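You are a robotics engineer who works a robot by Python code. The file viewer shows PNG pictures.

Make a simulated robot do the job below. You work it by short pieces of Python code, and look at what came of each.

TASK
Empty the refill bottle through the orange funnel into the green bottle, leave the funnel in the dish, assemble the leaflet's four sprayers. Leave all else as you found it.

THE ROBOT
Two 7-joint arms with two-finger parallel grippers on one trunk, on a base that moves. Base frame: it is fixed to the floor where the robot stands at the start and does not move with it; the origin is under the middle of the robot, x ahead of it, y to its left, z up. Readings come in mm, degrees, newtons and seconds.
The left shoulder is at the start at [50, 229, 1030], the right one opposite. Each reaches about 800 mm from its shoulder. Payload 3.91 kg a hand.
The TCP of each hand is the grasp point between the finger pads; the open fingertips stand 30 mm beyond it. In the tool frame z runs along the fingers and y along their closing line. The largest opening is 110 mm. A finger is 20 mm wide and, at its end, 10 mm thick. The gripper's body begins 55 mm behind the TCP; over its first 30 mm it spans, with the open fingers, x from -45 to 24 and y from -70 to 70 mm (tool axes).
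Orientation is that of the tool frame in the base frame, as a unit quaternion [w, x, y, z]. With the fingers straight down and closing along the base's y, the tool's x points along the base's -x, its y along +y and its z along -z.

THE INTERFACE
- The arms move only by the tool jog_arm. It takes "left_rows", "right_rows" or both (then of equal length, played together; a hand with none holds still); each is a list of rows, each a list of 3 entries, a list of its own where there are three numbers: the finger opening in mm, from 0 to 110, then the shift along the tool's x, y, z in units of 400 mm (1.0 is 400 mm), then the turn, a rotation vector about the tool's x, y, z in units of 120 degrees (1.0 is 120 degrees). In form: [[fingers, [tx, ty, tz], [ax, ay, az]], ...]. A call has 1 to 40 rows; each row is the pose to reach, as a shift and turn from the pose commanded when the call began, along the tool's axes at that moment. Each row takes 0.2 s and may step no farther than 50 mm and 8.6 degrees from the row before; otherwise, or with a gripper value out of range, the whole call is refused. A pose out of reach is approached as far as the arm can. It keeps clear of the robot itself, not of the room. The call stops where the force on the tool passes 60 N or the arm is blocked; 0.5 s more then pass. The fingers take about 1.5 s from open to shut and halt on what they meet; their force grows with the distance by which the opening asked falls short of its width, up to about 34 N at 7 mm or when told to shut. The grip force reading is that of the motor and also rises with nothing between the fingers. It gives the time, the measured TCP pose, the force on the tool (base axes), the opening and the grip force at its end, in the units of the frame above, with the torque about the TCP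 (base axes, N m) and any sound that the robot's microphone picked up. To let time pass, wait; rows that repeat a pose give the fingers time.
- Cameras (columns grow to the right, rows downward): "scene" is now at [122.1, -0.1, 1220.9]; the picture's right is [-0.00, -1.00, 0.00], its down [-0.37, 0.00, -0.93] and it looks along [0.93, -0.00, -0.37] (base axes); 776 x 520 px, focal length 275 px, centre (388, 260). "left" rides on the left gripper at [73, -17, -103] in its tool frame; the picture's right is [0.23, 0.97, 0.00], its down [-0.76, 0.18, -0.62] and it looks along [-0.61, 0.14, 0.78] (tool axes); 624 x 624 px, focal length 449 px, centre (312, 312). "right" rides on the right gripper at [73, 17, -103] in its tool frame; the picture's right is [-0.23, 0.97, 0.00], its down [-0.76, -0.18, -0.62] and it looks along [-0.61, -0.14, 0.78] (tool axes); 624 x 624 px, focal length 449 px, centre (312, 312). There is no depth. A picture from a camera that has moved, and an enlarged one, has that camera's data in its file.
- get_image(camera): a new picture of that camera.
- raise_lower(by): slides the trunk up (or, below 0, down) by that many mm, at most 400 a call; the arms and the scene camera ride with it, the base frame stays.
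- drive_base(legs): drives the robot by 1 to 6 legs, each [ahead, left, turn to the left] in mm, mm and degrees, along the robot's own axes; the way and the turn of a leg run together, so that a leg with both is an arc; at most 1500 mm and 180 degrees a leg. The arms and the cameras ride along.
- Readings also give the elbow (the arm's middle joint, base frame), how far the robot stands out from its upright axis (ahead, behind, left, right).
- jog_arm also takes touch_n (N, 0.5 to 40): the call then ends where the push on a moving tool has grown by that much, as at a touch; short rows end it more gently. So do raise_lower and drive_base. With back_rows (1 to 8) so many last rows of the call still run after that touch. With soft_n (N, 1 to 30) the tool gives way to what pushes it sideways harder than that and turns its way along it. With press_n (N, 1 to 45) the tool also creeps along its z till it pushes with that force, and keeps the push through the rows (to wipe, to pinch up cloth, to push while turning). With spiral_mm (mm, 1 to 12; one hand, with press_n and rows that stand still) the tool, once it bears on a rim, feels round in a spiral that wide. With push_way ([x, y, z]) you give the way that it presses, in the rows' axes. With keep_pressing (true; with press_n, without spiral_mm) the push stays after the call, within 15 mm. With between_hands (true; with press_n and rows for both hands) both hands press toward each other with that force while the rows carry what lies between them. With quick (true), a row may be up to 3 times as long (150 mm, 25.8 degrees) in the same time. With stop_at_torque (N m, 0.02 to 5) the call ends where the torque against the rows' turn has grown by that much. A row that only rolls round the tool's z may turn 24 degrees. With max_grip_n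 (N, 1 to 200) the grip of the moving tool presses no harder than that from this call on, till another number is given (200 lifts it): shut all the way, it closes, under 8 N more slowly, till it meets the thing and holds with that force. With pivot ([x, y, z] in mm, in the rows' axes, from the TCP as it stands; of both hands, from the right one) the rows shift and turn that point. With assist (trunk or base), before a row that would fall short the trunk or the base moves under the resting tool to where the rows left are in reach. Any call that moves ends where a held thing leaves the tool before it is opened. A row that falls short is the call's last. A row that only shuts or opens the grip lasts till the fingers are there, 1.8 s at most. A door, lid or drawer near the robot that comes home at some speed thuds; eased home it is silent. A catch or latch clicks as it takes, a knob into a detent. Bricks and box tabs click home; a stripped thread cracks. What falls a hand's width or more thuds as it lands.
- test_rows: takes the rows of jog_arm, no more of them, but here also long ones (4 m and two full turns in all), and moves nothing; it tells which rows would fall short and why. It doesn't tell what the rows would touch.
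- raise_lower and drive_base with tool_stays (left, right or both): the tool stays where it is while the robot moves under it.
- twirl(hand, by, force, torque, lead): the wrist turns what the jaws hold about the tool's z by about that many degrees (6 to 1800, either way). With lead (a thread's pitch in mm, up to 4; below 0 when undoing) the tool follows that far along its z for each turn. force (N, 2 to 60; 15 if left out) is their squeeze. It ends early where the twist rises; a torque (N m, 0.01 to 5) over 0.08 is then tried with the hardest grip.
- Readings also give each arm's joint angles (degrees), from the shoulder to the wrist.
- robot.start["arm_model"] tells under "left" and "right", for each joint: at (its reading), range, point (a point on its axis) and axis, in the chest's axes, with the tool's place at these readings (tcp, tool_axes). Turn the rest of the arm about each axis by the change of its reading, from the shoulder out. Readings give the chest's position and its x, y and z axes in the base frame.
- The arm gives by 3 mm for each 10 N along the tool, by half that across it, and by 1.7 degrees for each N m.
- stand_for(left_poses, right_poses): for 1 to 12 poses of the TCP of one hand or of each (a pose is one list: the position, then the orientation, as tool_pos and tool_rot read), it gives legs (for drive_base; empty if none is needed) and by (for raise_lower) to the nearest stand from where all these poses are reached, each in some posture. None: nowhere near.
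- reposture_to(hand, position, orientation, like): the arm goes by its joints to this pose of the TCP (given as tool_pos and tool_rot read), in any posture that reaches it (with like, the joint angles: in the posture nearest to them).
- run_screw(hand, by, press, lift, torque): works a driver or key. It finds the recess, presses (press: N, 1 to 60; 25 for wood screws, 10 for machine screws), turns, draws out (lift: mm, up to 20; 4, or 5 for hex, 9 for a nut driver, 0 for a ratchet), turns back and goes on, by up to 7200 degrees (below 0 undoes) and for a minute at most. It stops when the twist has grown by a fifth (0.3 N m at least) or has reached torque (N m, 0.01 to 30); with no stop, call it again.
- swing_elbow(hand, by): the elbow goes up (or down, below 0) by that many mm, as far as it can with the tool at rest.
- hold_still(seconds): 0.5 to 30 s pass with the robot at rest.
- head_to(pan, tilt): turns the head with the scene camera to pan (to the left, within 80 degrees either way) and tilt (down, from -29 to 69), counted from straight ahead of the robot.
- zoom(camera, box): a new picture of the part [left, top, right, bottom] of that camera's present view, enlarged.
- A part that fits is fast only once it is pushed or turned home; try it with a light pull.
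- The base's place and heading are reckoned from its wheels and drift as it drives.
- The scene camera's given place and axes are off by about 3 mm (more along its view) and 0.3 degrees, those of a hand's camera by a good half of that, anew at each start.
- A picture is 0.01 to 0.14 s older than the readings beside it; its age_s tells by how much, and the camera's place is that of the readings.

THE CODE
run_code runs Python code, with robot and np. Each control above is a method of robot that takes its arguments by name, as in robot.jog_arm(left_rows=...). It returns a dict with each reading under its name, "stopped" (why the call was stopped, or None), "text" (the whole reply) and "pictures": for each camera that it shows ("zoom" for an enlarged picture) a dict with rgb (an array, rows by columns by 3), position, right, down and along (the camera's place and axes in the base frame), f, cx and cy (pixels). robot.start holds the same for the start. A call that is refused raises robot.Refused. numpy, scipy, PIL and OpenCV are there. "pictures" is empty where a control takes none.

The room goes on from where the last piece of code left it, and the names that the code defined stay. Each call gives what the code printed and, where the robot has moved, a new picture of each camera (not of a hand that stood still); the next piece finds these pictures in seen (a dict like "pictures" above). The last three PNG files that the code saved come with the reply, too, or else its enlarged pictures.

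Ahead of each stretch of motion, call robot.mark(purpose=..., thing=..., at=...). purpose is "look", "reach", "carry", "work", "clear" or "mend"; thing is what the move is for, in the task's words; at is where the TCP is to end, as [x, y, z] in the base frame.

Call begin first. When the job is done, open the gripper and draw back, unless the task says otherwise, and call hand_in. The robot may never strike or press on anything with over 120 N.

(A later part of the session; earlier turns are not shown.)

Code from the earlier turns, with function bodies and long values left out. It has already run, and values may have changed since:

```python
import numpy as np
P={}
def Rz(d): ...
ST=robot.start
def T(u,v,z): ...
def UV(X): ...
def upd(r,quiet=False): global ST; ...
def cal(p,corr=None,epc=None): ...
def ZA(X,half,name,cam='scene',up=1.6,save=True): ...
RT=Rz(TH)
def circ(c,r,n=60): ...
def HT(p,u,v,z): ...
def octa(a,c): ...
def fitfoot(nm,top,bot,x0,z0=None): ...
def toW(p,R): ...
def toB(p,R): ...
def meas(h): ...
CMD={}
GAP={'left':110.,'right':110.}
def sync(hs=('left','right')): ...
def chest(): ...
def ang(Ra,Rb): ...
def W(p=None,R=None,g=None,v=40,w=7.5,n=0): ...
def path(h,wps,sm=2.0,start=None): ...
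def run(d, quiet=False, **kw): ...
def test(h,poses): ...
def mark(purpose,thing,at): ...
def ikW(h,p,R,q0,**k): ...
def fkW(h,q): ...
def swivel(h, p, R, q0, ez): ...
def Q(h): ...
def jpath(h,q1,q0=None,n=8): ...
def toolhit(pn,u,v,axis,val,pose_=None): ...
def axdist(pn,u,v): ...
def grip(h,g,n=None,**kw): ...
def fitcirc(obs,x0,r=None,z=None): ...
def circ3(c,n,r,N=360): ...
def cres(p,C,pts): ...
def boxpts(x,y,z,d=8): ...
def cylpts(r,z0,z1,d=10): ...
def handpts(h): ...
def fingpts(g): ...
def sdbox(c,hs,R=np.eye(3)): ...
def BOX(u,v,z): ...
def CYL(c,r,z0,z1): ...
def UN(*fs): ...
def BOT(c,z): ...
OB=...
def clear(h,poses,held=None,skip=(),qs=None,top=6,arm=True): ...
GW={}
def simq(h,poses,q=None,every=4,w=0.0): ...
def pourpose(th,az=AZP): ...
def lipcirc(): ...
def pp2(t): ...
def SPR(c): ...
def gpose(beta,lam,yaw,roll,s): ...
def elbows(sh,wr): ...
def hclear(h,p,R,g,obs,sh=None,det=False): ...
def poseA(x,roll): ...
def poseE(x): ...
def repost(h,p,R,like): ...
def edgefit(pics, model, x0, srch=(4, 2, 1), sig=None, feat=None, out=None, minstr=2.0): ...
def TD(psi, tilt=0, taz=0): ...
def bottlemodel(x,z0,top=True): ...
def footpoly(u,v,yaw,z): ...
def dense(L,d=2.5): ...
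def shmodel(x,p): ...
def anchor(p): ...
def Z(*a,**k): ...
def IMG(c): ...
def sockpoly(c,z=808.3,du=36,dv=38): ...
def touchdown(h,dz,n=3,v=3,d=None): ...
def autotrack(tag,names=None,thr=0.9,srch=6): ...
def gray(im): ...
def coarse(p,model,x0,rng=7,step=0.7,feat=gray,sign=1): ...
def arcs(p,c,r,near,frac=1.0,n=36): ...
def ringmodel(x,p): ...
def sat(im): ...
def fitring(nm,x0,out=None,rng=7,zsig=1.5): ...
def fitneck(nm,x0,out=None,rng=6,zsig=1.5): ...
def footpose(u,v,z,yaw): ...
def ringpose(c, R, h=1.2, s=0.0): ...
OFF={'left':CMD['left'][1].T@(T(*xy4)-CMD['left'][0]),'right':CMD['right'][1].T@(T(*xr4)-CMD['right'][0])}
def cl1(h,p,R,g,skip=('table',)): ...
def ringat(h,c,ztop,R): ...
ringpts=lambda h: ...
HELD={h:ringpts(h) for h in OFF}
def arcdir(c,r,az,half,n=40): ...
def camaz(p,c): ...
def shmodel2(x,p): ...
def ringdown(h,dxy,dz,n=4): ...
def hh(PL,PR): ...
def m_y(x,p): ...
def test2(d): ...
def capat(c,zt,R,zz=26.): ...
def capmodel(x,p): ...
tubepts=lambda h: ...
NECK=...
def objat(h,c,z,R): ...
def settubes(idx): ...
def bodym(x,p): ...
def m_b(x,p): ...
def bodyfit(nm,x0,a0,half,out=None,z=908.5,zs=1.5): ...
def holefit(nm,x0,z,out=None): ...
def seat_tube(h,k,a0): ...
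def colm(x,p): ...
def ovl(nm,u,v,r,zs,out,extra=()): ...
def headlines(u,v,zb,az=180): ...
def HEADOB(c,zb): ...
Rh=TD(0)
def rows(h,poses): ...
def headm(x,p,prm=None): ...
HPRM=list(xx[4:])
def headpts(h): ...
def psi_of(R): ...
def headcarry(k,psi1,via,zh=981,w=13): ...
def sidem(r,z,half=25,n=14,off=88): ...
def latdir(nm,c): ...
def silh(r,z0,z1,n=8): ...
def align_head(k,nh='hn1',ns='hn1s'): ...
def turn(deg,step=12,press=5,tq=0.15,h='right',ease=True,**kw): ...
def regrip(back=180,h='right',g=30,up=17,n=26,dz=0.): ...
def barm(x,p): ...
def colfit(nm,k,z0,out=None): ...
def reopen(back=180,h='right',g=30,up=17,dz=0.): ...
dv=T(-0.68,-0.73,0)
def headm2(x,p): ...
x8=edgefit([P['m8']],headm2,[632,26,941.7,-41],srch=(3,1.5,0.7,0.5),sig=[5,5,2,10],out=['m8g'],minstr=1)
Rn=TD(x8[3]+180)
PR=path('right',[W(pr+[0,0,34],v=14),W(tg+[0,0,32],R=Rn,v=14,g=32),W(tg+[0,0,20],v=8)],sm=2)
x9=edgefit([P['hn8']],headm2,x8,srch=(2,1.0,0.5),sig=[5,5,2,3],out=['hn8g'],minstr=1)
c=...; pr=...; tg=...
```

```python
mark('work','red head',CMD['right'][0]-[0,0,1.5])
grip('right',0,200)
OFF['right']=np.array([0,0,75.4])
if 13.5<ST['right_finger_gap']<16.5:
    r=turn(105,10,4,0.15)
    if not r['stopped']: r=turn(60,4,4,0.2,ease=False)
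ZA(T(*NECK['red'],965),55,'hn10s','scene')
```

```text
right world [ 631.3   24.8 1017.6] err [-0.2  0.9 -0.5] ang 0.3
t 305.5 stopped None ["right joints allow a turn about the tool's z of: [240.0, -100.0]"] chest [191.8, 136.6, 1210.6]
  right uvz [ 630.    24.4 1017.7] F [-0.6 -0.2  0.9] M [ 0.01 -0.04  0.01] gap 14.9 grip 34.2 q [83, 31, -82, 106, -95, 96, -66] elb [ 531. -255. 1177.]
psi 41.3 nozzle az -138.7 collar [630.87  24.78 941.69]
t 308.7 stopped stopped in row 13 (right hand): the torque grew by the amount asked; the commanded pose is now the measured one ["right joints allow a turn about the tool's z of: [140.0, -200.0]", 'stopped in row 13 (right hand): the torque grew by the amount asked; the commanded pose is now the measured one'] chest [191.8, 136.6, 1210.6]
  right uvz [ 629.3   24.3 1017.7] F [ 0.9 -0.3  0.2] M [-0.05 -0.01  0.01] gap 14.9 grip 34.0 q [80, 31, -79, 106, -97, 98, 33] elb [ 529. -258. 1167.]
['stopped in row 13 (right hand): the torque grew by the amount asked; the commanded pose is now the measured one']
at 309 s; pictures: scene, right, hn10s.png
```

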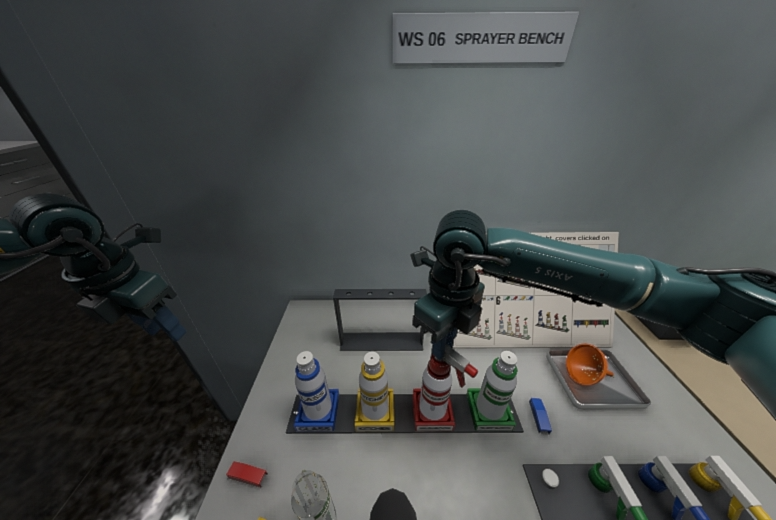

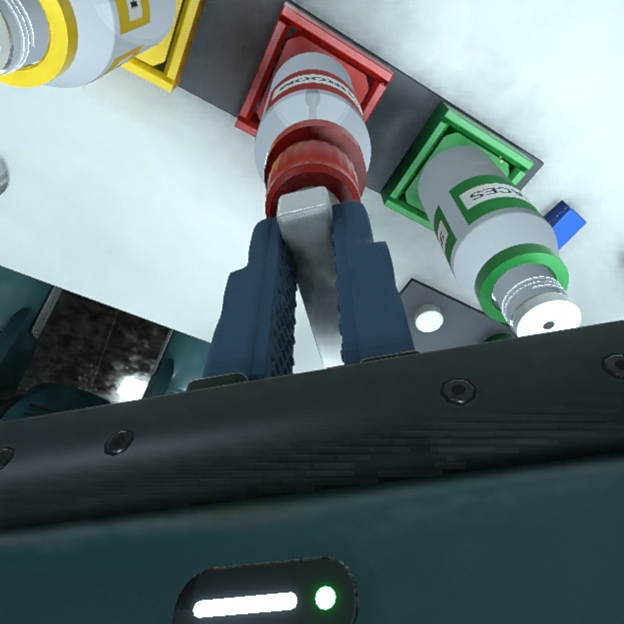

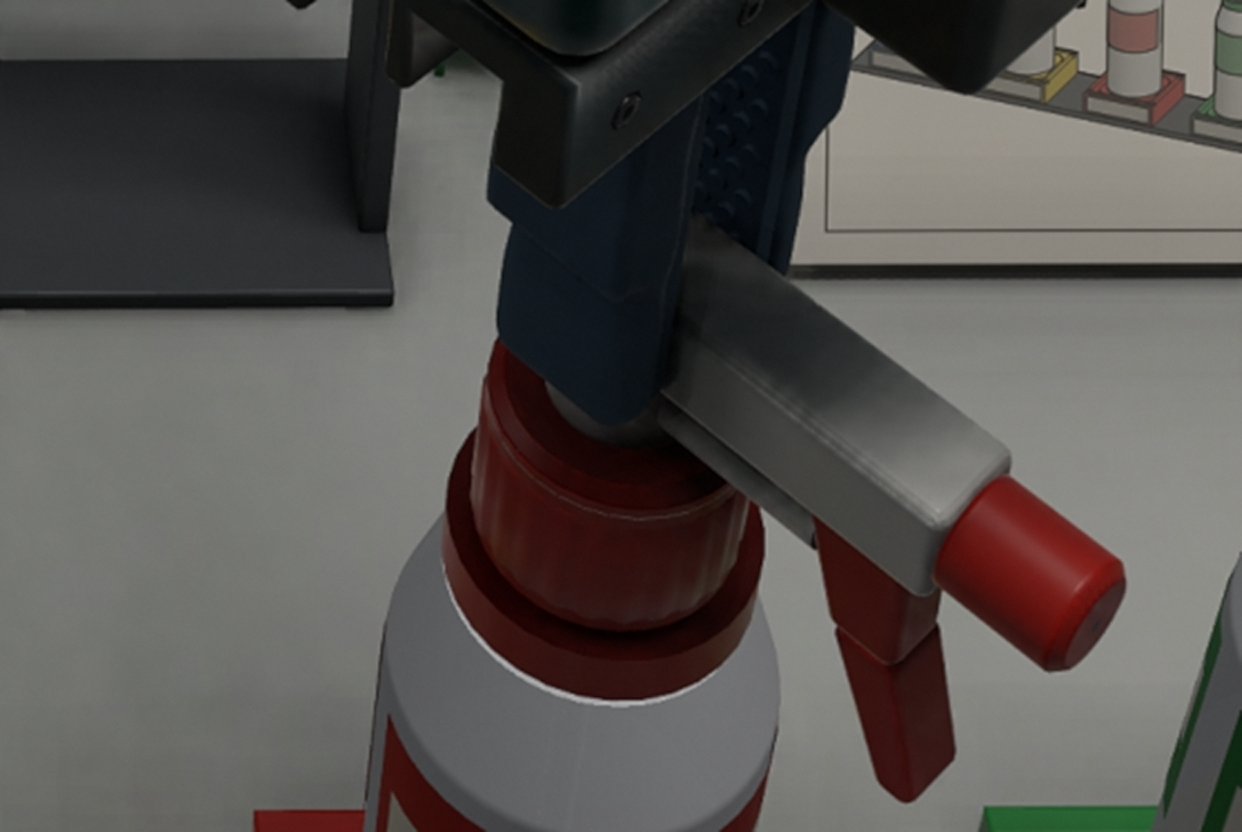

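```python
r=turn(12,2,0,0.45,ease=False)
ZA(T(*NECK['red'],965),55,'hn11s','scene');ZA(T(*NECK['red'],900),70,'hn11','right')
```

```text
psi 37.3 nozzle az -142.7 collar [631.29  24.78 942.75]
t 309.8 stopped stopped in row 4 (right hand): the torque grew by the amount asked; the commanded pose is now the measured one ["right joints allow a turn about the tool's z of: [140.0, -210.0]", 'stopped in row 4 (right hand): the torque grew by the amount asked; the commanded pose is now the measured one'] chest [191.8, 136.6, 1210.6]
  right uvz [ 629.2   24.8 1017.7] F [1.2 0.4 0. ] M [-0.02  0.01  0.02] gap 14.9 grip 34.0 q [80, 30, -78, 106, -97, 98, 37] elb [ 531. -255. 1165.]
['stopped in row 4 (right hand): the torque grew by the amount asked; the commanded pose is now the measured one']
at 310 s; pictures: scene, right, hn11s.png, hn11.png
```

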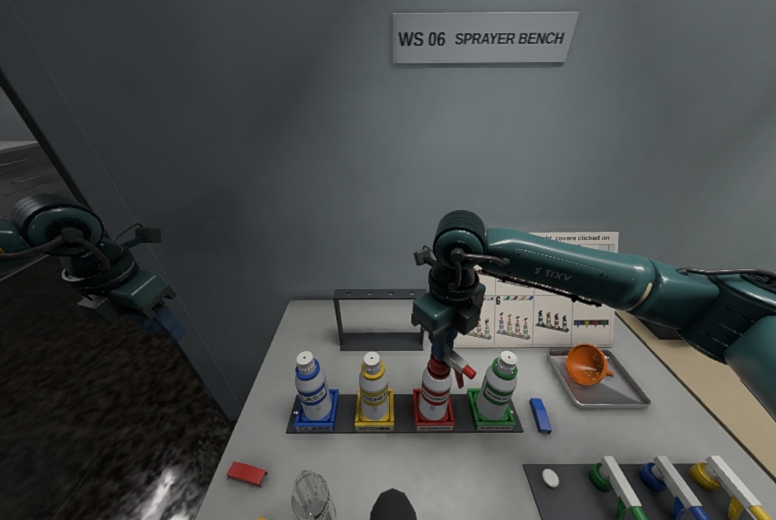

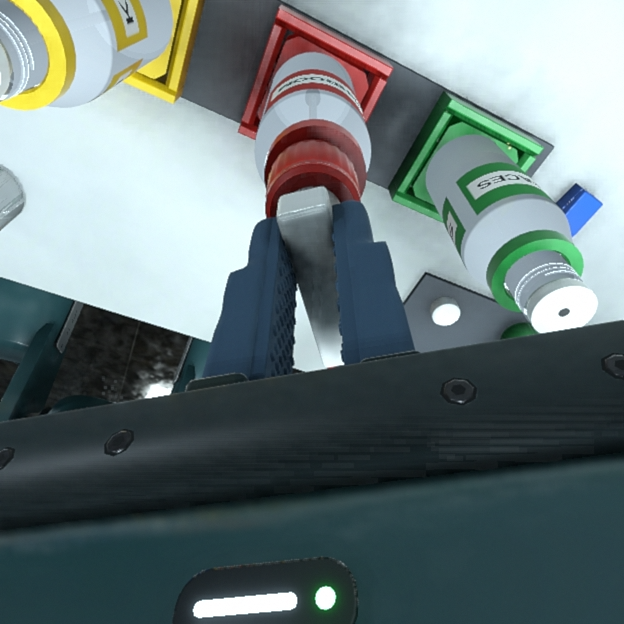

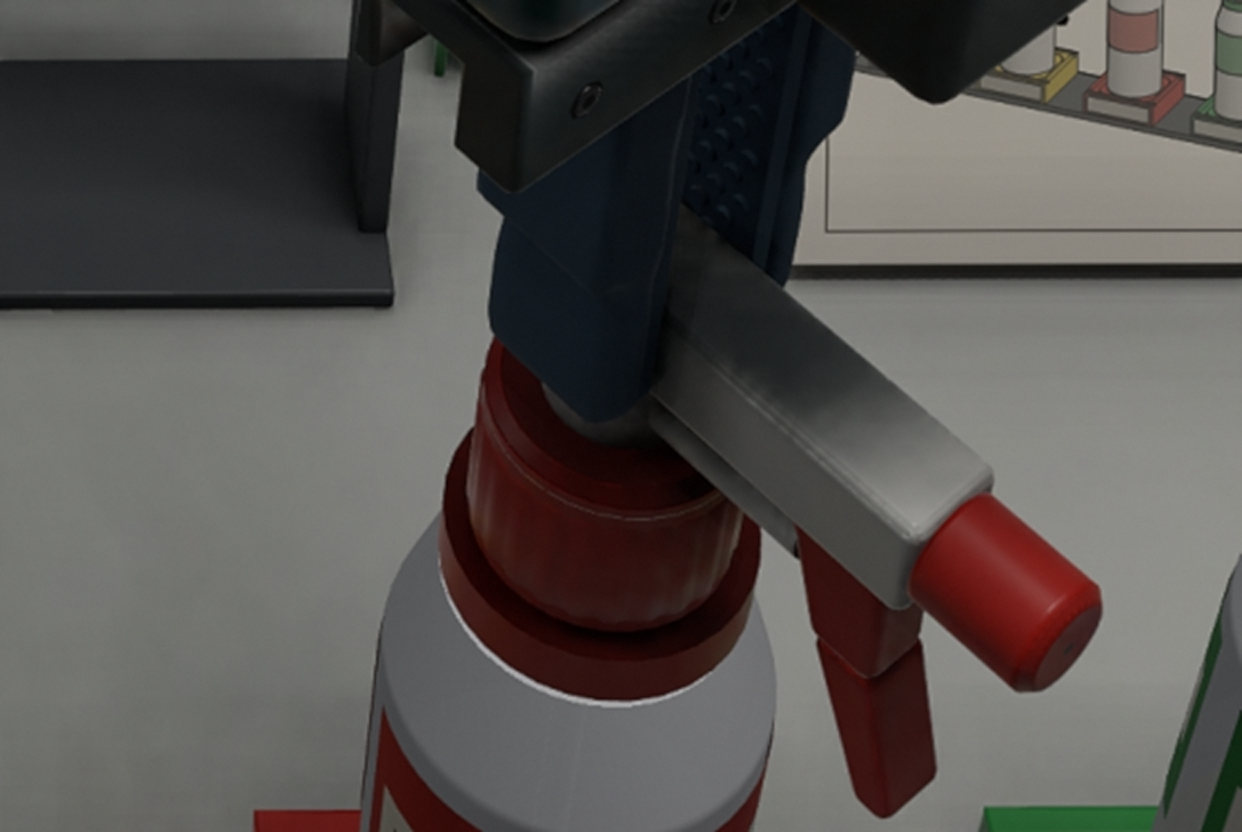

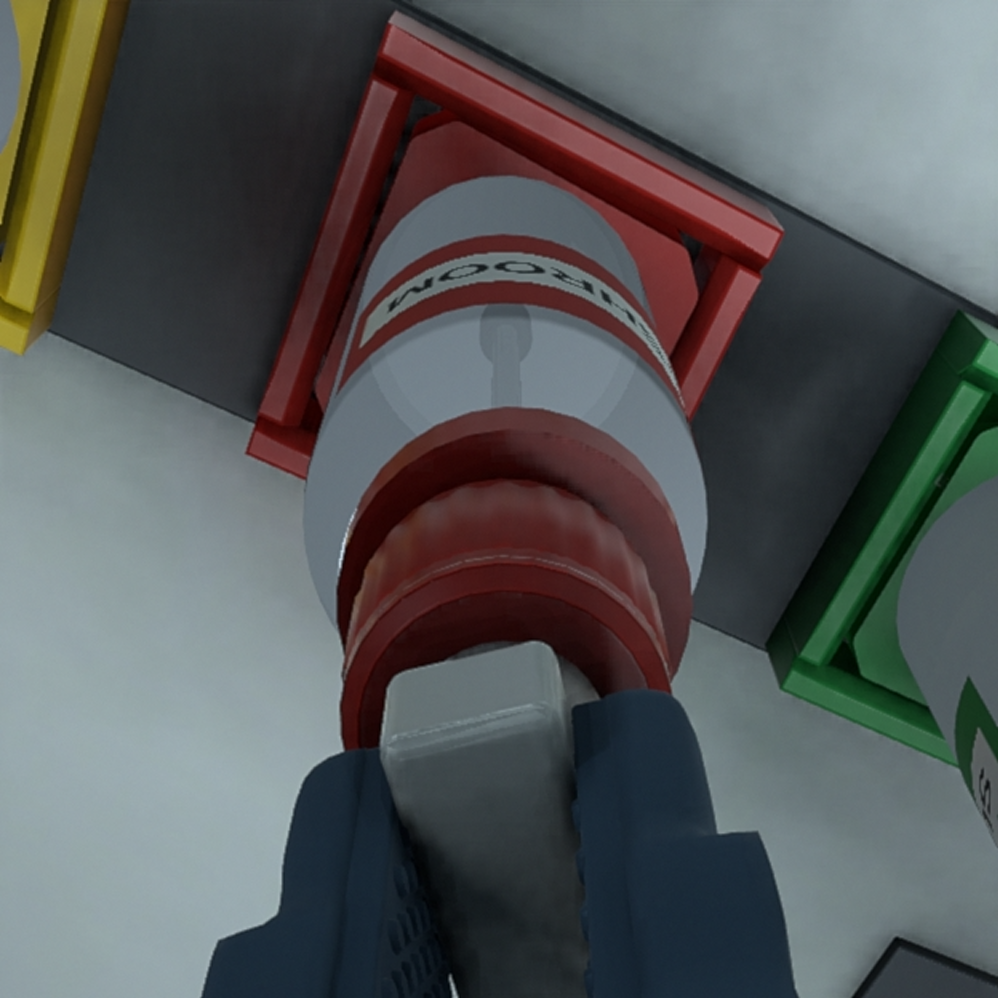

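```python
r=robot.jog_arm(right_rows=[[0,[0,0,0],[0,0,a/120]] for a in (1,2,3,4,4,4)],stop_at_torque=0.9);upd(r,True);CMD['right']=meas('right')
print(r['text']);print(psi_of(CMD['right'][1]))
ZA(T(*NECK['red'],965),55,'hn12s','scene');ZA(T(*NECK['red'],900),70,'hn12','right')
```

```text
time_s: 311.9
left_tool_pos: [578.2, 556.3, 1051.2]
left_tool_rot: [0.006, 0.995, -0.073, 0.07]
left_contact_force: [0.3, 0.4, 0.1]
left_mean force: [-0.13, 0.16, -0.11]
left_torque: [0.01, 0.01, 0.0]
left_finger_gap: 40.4
left_grip_force: 0.0
left_joint angles: [105.4, 76.0, -102.3, 108.6, -88.1, 83.6, 17.5]
left_elbow: [274.7, 671.4, 1232.2]
right_tool_pos: [622.4, 95.2, 1017.7]
right_tool_rot: [0.0, 0.937, 0.349, 0.002]
right_contact_force: [0.9, -0.1, 0.5]
right_mean force: [0.41, 0.26, 0.21]
right_torque: [-0.02, -0.03, 0.55]
right_finger_gap: 15.0
right_grip_force: 34.2
right_joint angles: [79.7, 30.5, -78.4, 106.2, -97.0, 98.5, 39.9]
right_elbow: [556.2, -190.9, 1163.3]
right joints allow a turn about the tool's z of: [130.0, -210.0]
trunk travel left (down, up): [-431.0, 72.0]
robot x, y, heading: [193.2, 136.4, 6.5]
stands out: [519.0, 295.0, 588.0, 431.0]
chest position: [191.8, 136.6, 1210.6]
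chest axes: [[0.9937, 0.1125, 0.0], [-0.1125, 0.9937, 0.0], [0.0, 0.0, 1.0]]
head pan, tilt: [0.0, 33.9]
34.245846208344965
at 312 s; pictures: scene, right, hn12s.png, hn12.png
```

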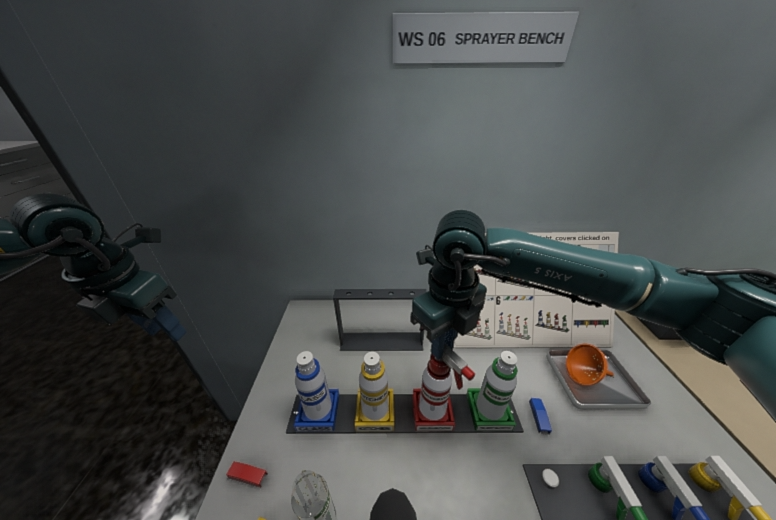

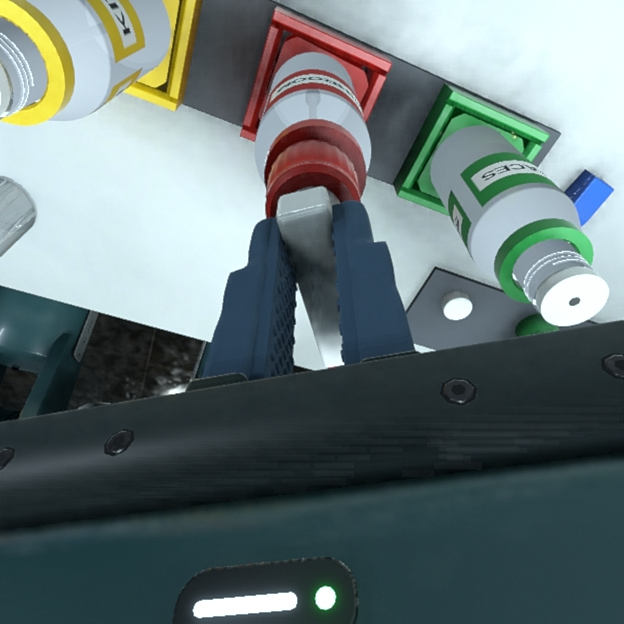

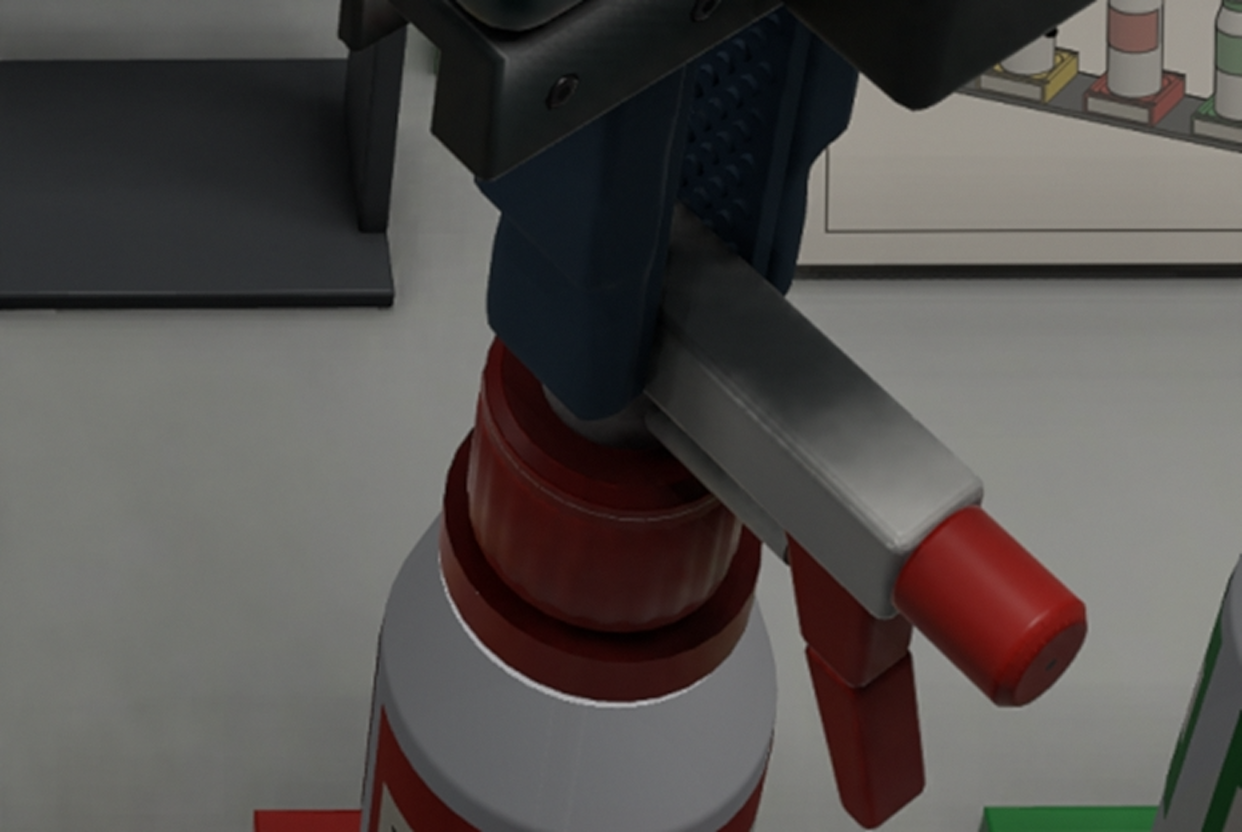

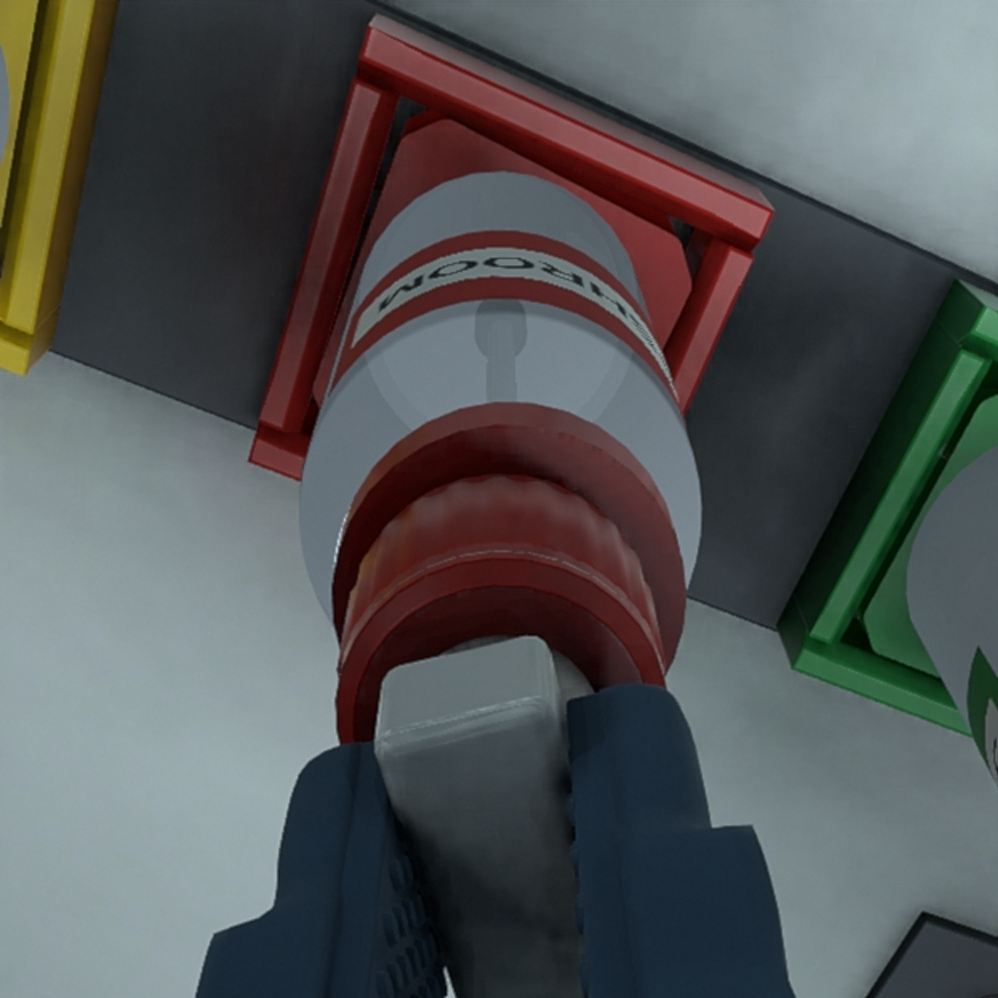

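```python
mark('clear','red head',CMD['right'][0]+[0,0,35])
GAP['right']=0
r=robot.jog_arm(right_rows=[[34,[0,0,0],[0,0,0]]]);upd(r,True);CMD['right']=meas('right');GAP['right']=34;GW['right']=0
def SPRAY(c,az,zb=941):
    a=np.radians(az);A=np.array([[np.cos(a),np.sin(a),0],[-np.sin(a),np.cos(a),0],[0,0,1.]])
    f=UN(CYL((0,0),18,zb,zb+28),CYL((0,0),10,zb,zb+44),BOX((-16,66),(-8,8),(zb+43,zb+58)),BOX((30,48),(-6,6),(zb,zb+44)));b=BOT(c,783)
    return lambda X: np.minimum(f((X-[c[0],c[1],0])@A.T),b(X))
OB['red']=SPRAY((631,24.5),-144)
pr,Rr=CMD['right']
HEAD={'green':np.array([510,-252.6]),'blue':np.array([510,-342.5]),'yellow':np.array([510,-432.4])}
def tohead(k):
    pr,Rr=CMD['right'];ph=T(*HEAD[k],859)
    return path('right',[W(pr+[0,0,36],v=14),W(T(545,HEAD[k][1]+70,1040),R=TD(5),v=42),W(T(515,HEAD[k][1]+5,960),R=Rh,v=40),W(ph+[0,0,30],g=34,v=28)],sm=2.5)
PR=tohead('green')
print(len(PR));clear('right',PR,skip=('table',));t=test('right',PR)
if 'every row' in t:
    mark('reach','green head',PR[-1][0]);r=run({'right':PR})
    ZA(T(*HEAD['green']-[15,0],820),55,'hd1','right')
    xx=edgefit([P['hd1']],headm,[*HEAD['green'],784,0],srch=(2.5,1.2,0.5),sig=[5,5,0.7,3],out=['hd1g'],minstr=1)
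ZA(T(*NECK['red'],930),100,'hn13s','scene')
```

```text
16
clear: [(8, 'fing-red', 1), (19, 'fing-hgreen', 15), (52, 'fing-green', 5), (59, 'fing-hblue', 15), (77, 'hand-red', 0), (82, 'fing-yellow', 0)] q end [  58.   87.  -85.  125. -108.   69.   41.]
test: every row is in reach
right world [ 511.3 -252.7  887.3] err [ 1.3 -0.1 -1.7] ang 0.4
t 316.2 stopped None ["right joints allow a turn about the tool's z of: [130.0, -210.0]"] chest [191.8, 136.6, 1210.6]
  right uvz [ 511. -253.  888.] F [0.4 0.2 0.4] M [-0.02  0.    0.01] gap 33.6 grip 0.1 q [54, 87, -82, 125, -108, 69, 41] elb [ 290. -425. 1192.]
fit [ 508.42 -253.31  784.28   -0.05] n 71 inl 0.94
at 316 s; pictures: scene, right, hd1.png, hd1g.png, hn13s.png
```

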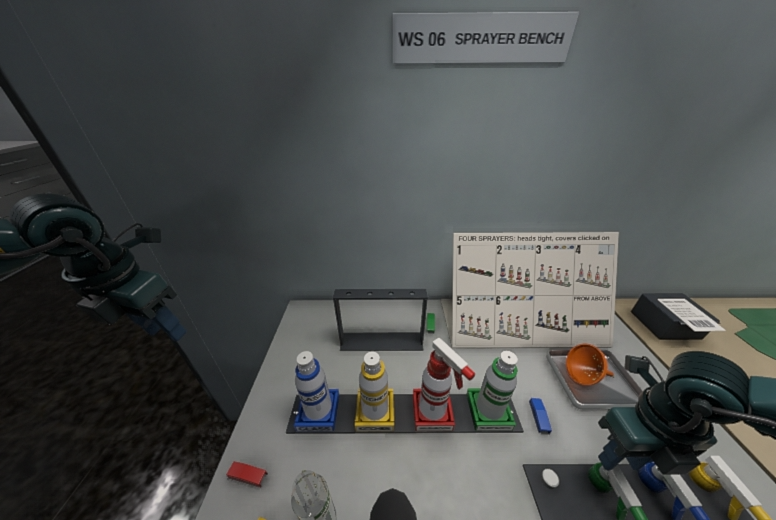

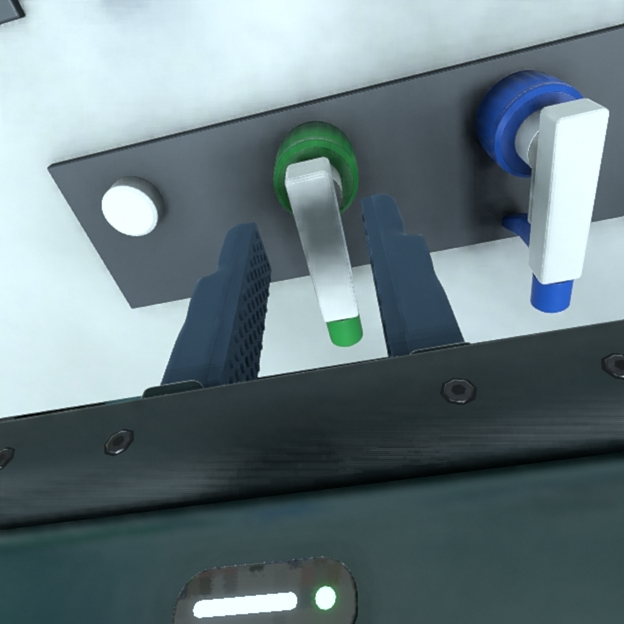

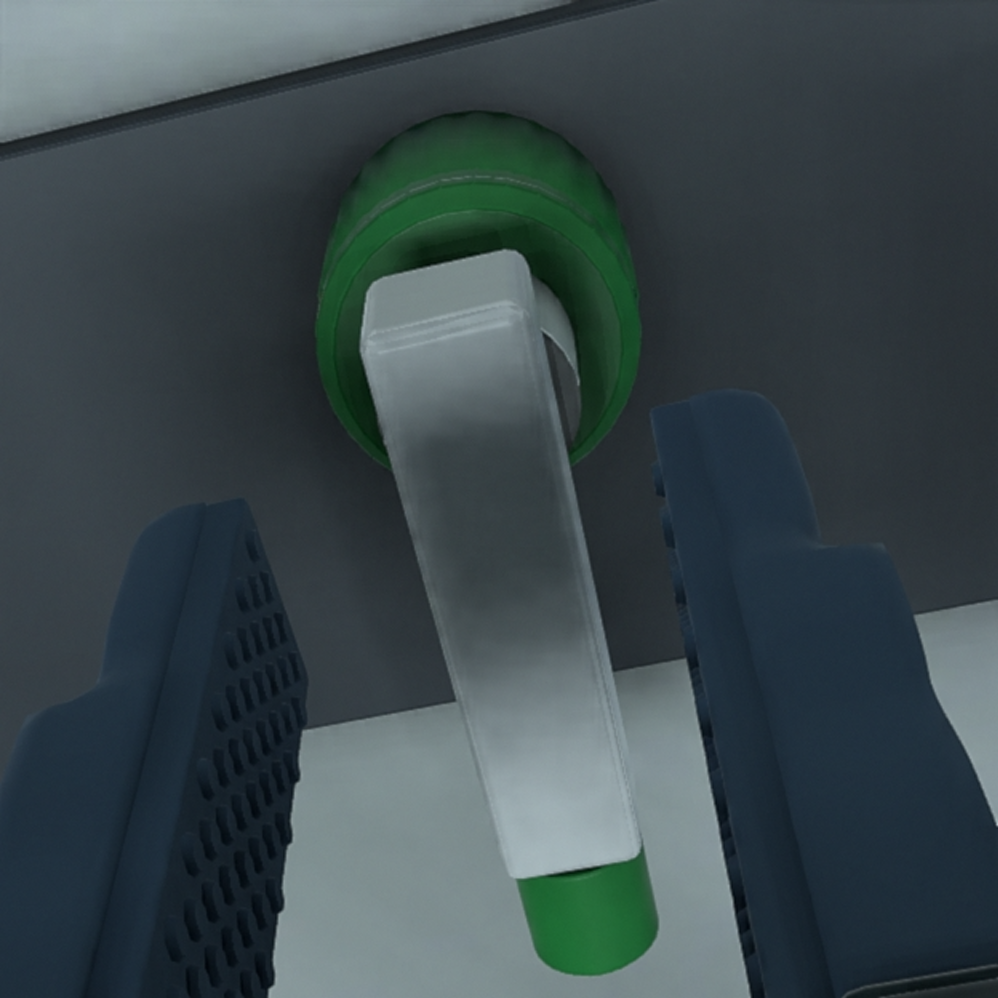

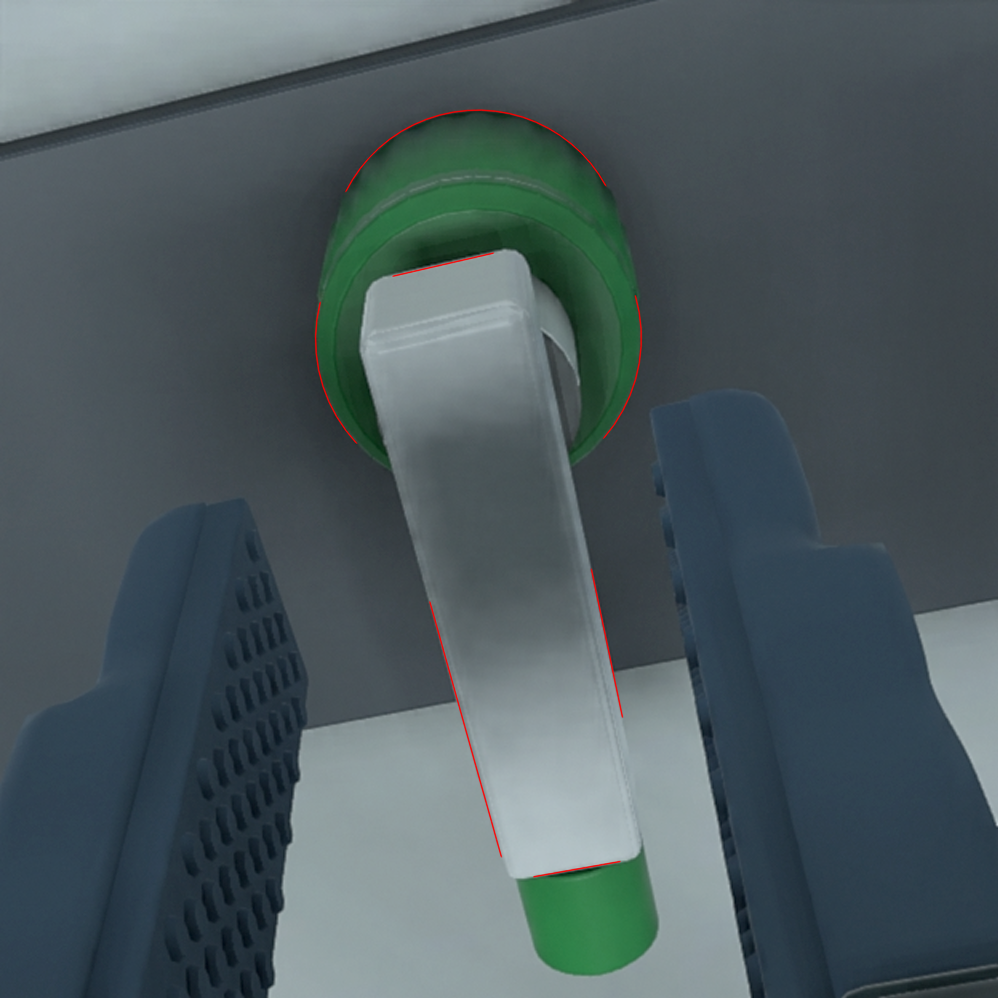

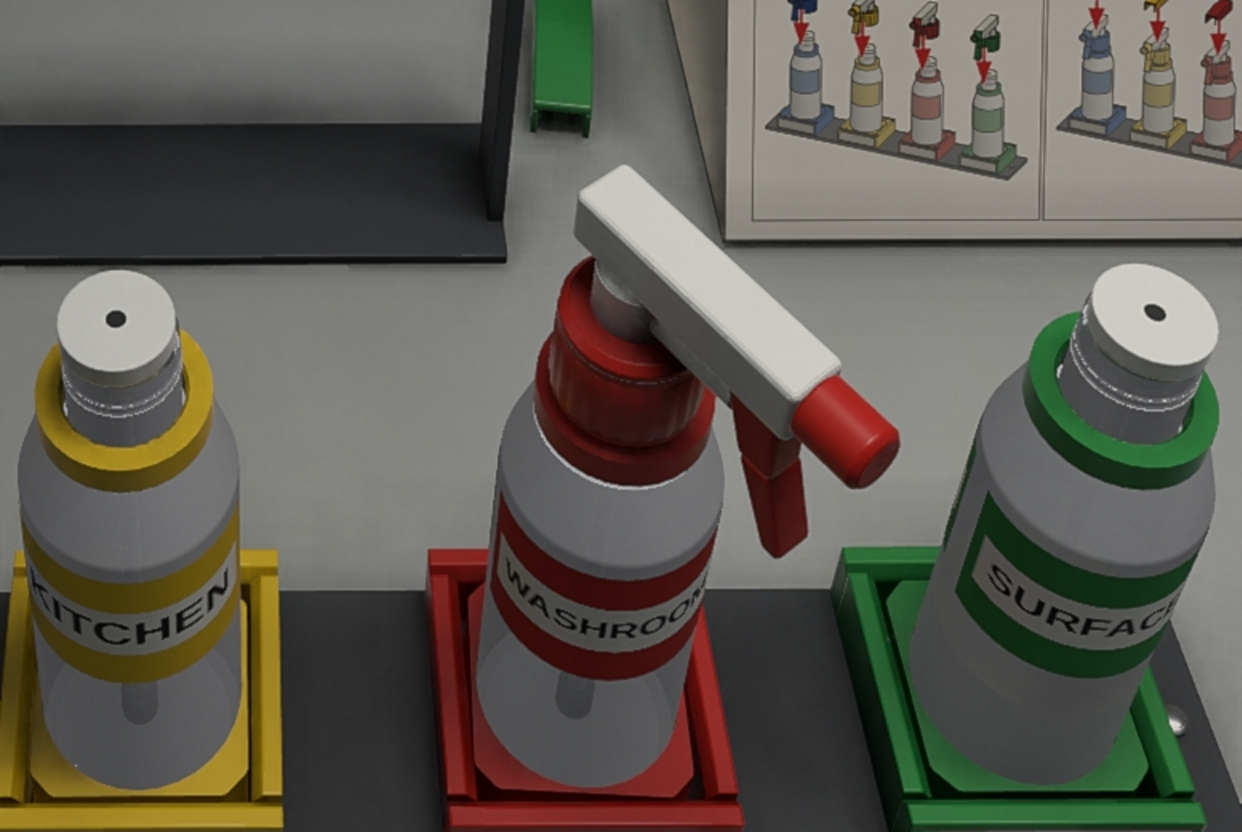

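```python
def takehead(k,xx,psi1,via):
    pr,Rr=CMD['right'];tg=T(xx[0],xx[1],xx[2]+76)
    mark('reach',k+' head',tg)
    r=run({'right':path('right',[W(np.r_[tg[:2],pr[2]-10],R=TD(xx[3]),v=5),W(tg,v=5,g=28)],sm=1.5)},touch_n=3)
    if r['stopped']: return None
    ZA(T(*HEAD[k]-[15,0],820),55,'hd2','right')
    x2=edgefit([P['hd2']],headm,xx[:4],srch=(1.5,0.8,0.5),sig=[5,5,2,3],minstr=1);c=UV(CMD['right'][0]);print('tcp-head',c-x2[:3])
    if np.linalg.norm(c[:2]-x2[:2])>1.8 or not 74.8<c[2]-x2[2]<78.5: return None
    grip('right',0,30)
    ZA(T(*HEAD[k]-[15,0],820),55,'hd3','right')
    x3=edgefit([P['hd3']],headm,x2,srch=(1.0,0.5),sig=[5,5,0.5,3],minstr=1)
    OFF['right']=CMD['right'][1].T@(T(*x3[:3])-CMD['right'][0]);print(OFF['right'])
    if not 14<ST['right_finger_gap']<16.2: return None
    HELD['right']=headpts('right');GW['right']=15;OB.pop('h'+k)
    PR=headcarry(k,psi1,via)
    print(len(PR));clear('right',PR,held=HELD['right'],skip=('table',));test('right',PR);return PR
NECK['green']=np.array([631.,-94.2])
PR=takehead('green',xx,195,[(575,-165,1080)])
```

```text
right world [ 508.3 -253.3  858.5] err [-0.1  0.  -1.7] ang 0.4
t 318.2 stopped None ["right joints allow a turn about the tool's z of: [130.0, -210.0]"] chest [191.8, 136.6, 1210.6]
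  right uvz [ 506.9 -253.2  858.7] F [ 1.1 -0.4 -0.5] M [ 0.01 -0.02 -0.01] gap 28.5 grip 0.0 q [52, 85, -84, 122, -111, 65, 42] elb [ 295. -420. 1182.]
fit [ 508.93 -252.93  783.94   -0.21] n 66 inl 0.95
tcp-head [-0.56 -0.38 75.81]
right world [ 508.3 -253.3  858.4] err [-0.1 -0.  -1.3] ang 0.3
t 319.2 stopped None ["right joints allow a turn about the tool's z of: [130.0, -210.0]"] chest [191.8, 136.6, 1210.6]
  right uvz [ 506.9 -253.2  858.6] F [ 0.  -0.7  0.8] M [-0.01 -0.01 -0.02] gap 14.9 grip 30.7 q [52, 85, -84, 122, -111, 65, 42] elb [ 295. -420. 1182.]
fit [ 508.96 -253.    783.69    0.58] n 58 inl 0.91
[ 0.45 -0.17 75.66]
23
clear: [(14, 'held-green', 22), (55, 'held-hblue', 0), (59, 'fing-hblue', 0), (60, 'fing-green', 22), (70, 'held-red', 20), (74, 'fing-red', 22)] q end [  77.   49.  -67.  111.  -93.  105. -135.]
test: every row is in reach
at 319 s; pictures: scene, right, hd2.png, hd3.png
```

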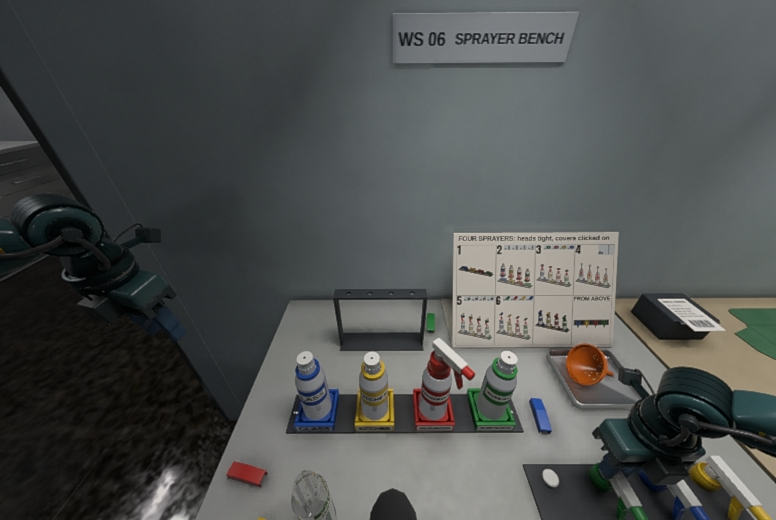

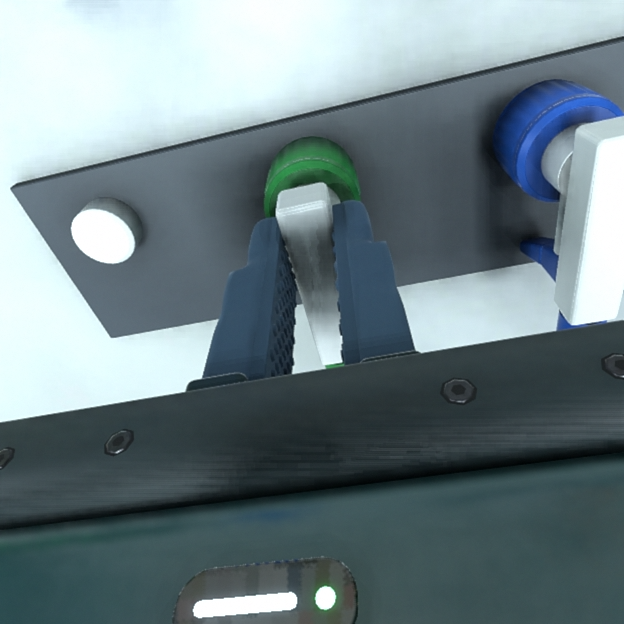

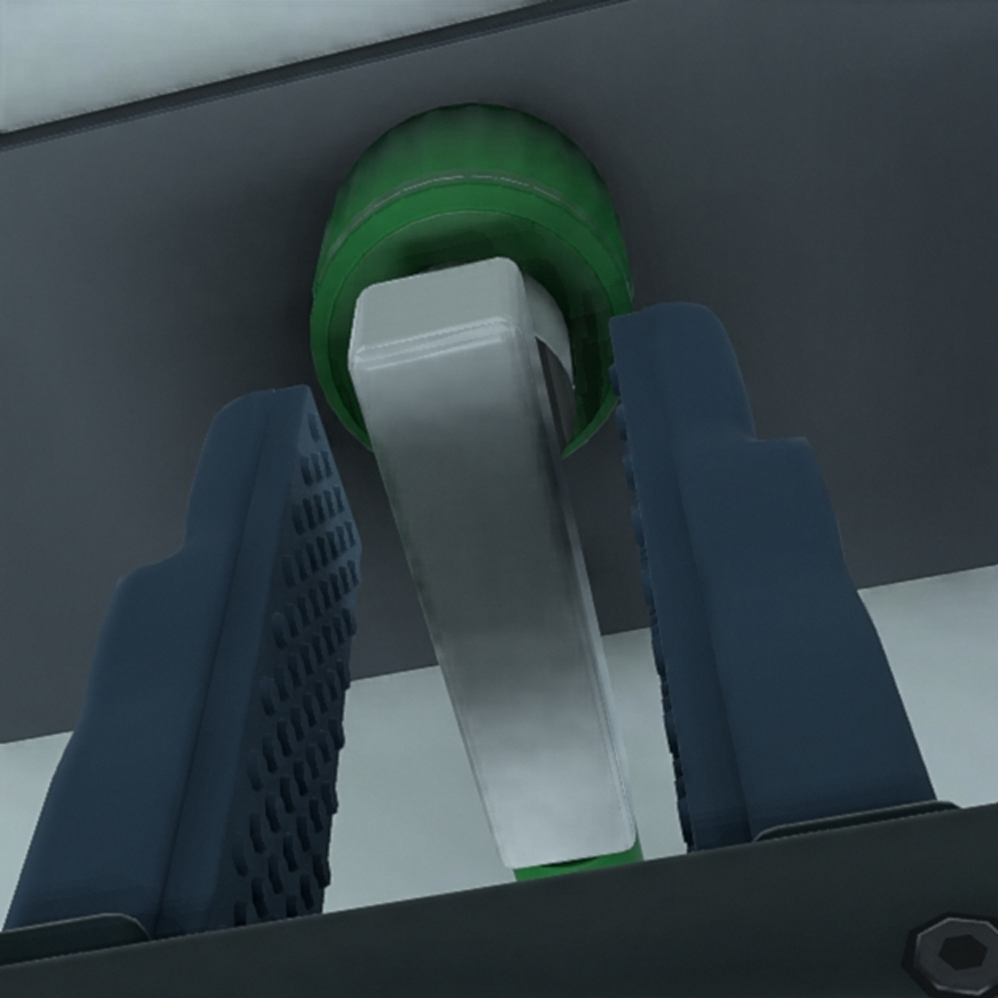

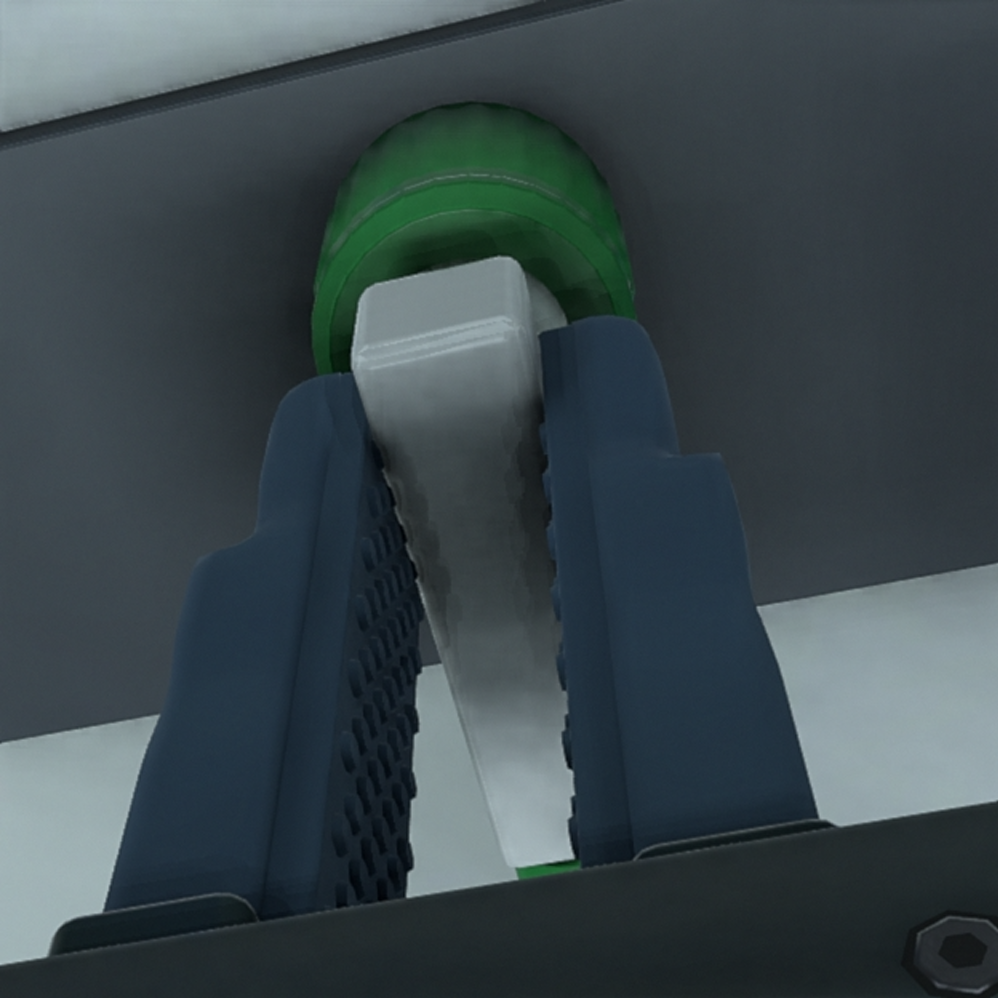

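```python
def bring(k,PR):
    mark('carry',k+' head',PR[-1][0])
    r=run({'right':PR},quick=True)
    ZA(T(*NECK[k],965),55,'hn1','right');ZA(T(*NECK[k],985),55,'hn1s','scene')
    print(UV(CMD['right'][0]+CMD['right'][1]@OFF['right']),psi_of(CMD['right'][1]))
    return align_head(k)
d=bring('green',PR)
```

```text
right world [ 633.1  -93.9 1056.7] err [ 1.6 -0.2 -0. ] ang 0.2
t 324.1 stopped None ["right joints allow a turn about the tool's z of: [300.0, -30.0]"] chest [191.2, 137.2, 1213.9]
  right uvz [ 631.7  -94.9 1056.9] F [ 0.6 -0.2 -0.4] M [ 0.01  0.03 -0.02] gap 14.9 grip 29.8 q [82, 50, -74, 111, -91, 101, -135] elb [ 468. -343. 1188.]
[631.43 -94.21 981.  ] -165.0144945380668
fit [631.48 -94.21] n 35 inl 0.97
fit [632.04 -93.79] n 25 inl 1.00
fit [633.05 -94.84] n 35 inl 1.00
fit [632.7  -93.76] n 40 inl 0.88
hand d [0.56 0.42] scene d [-0.35  1.09] => [0.33 0.52] res [-0.11  0.07  0.07 -0.27]
at 324 s; pictures: scene, right, hn1s.png, al1.png, al2.png
```

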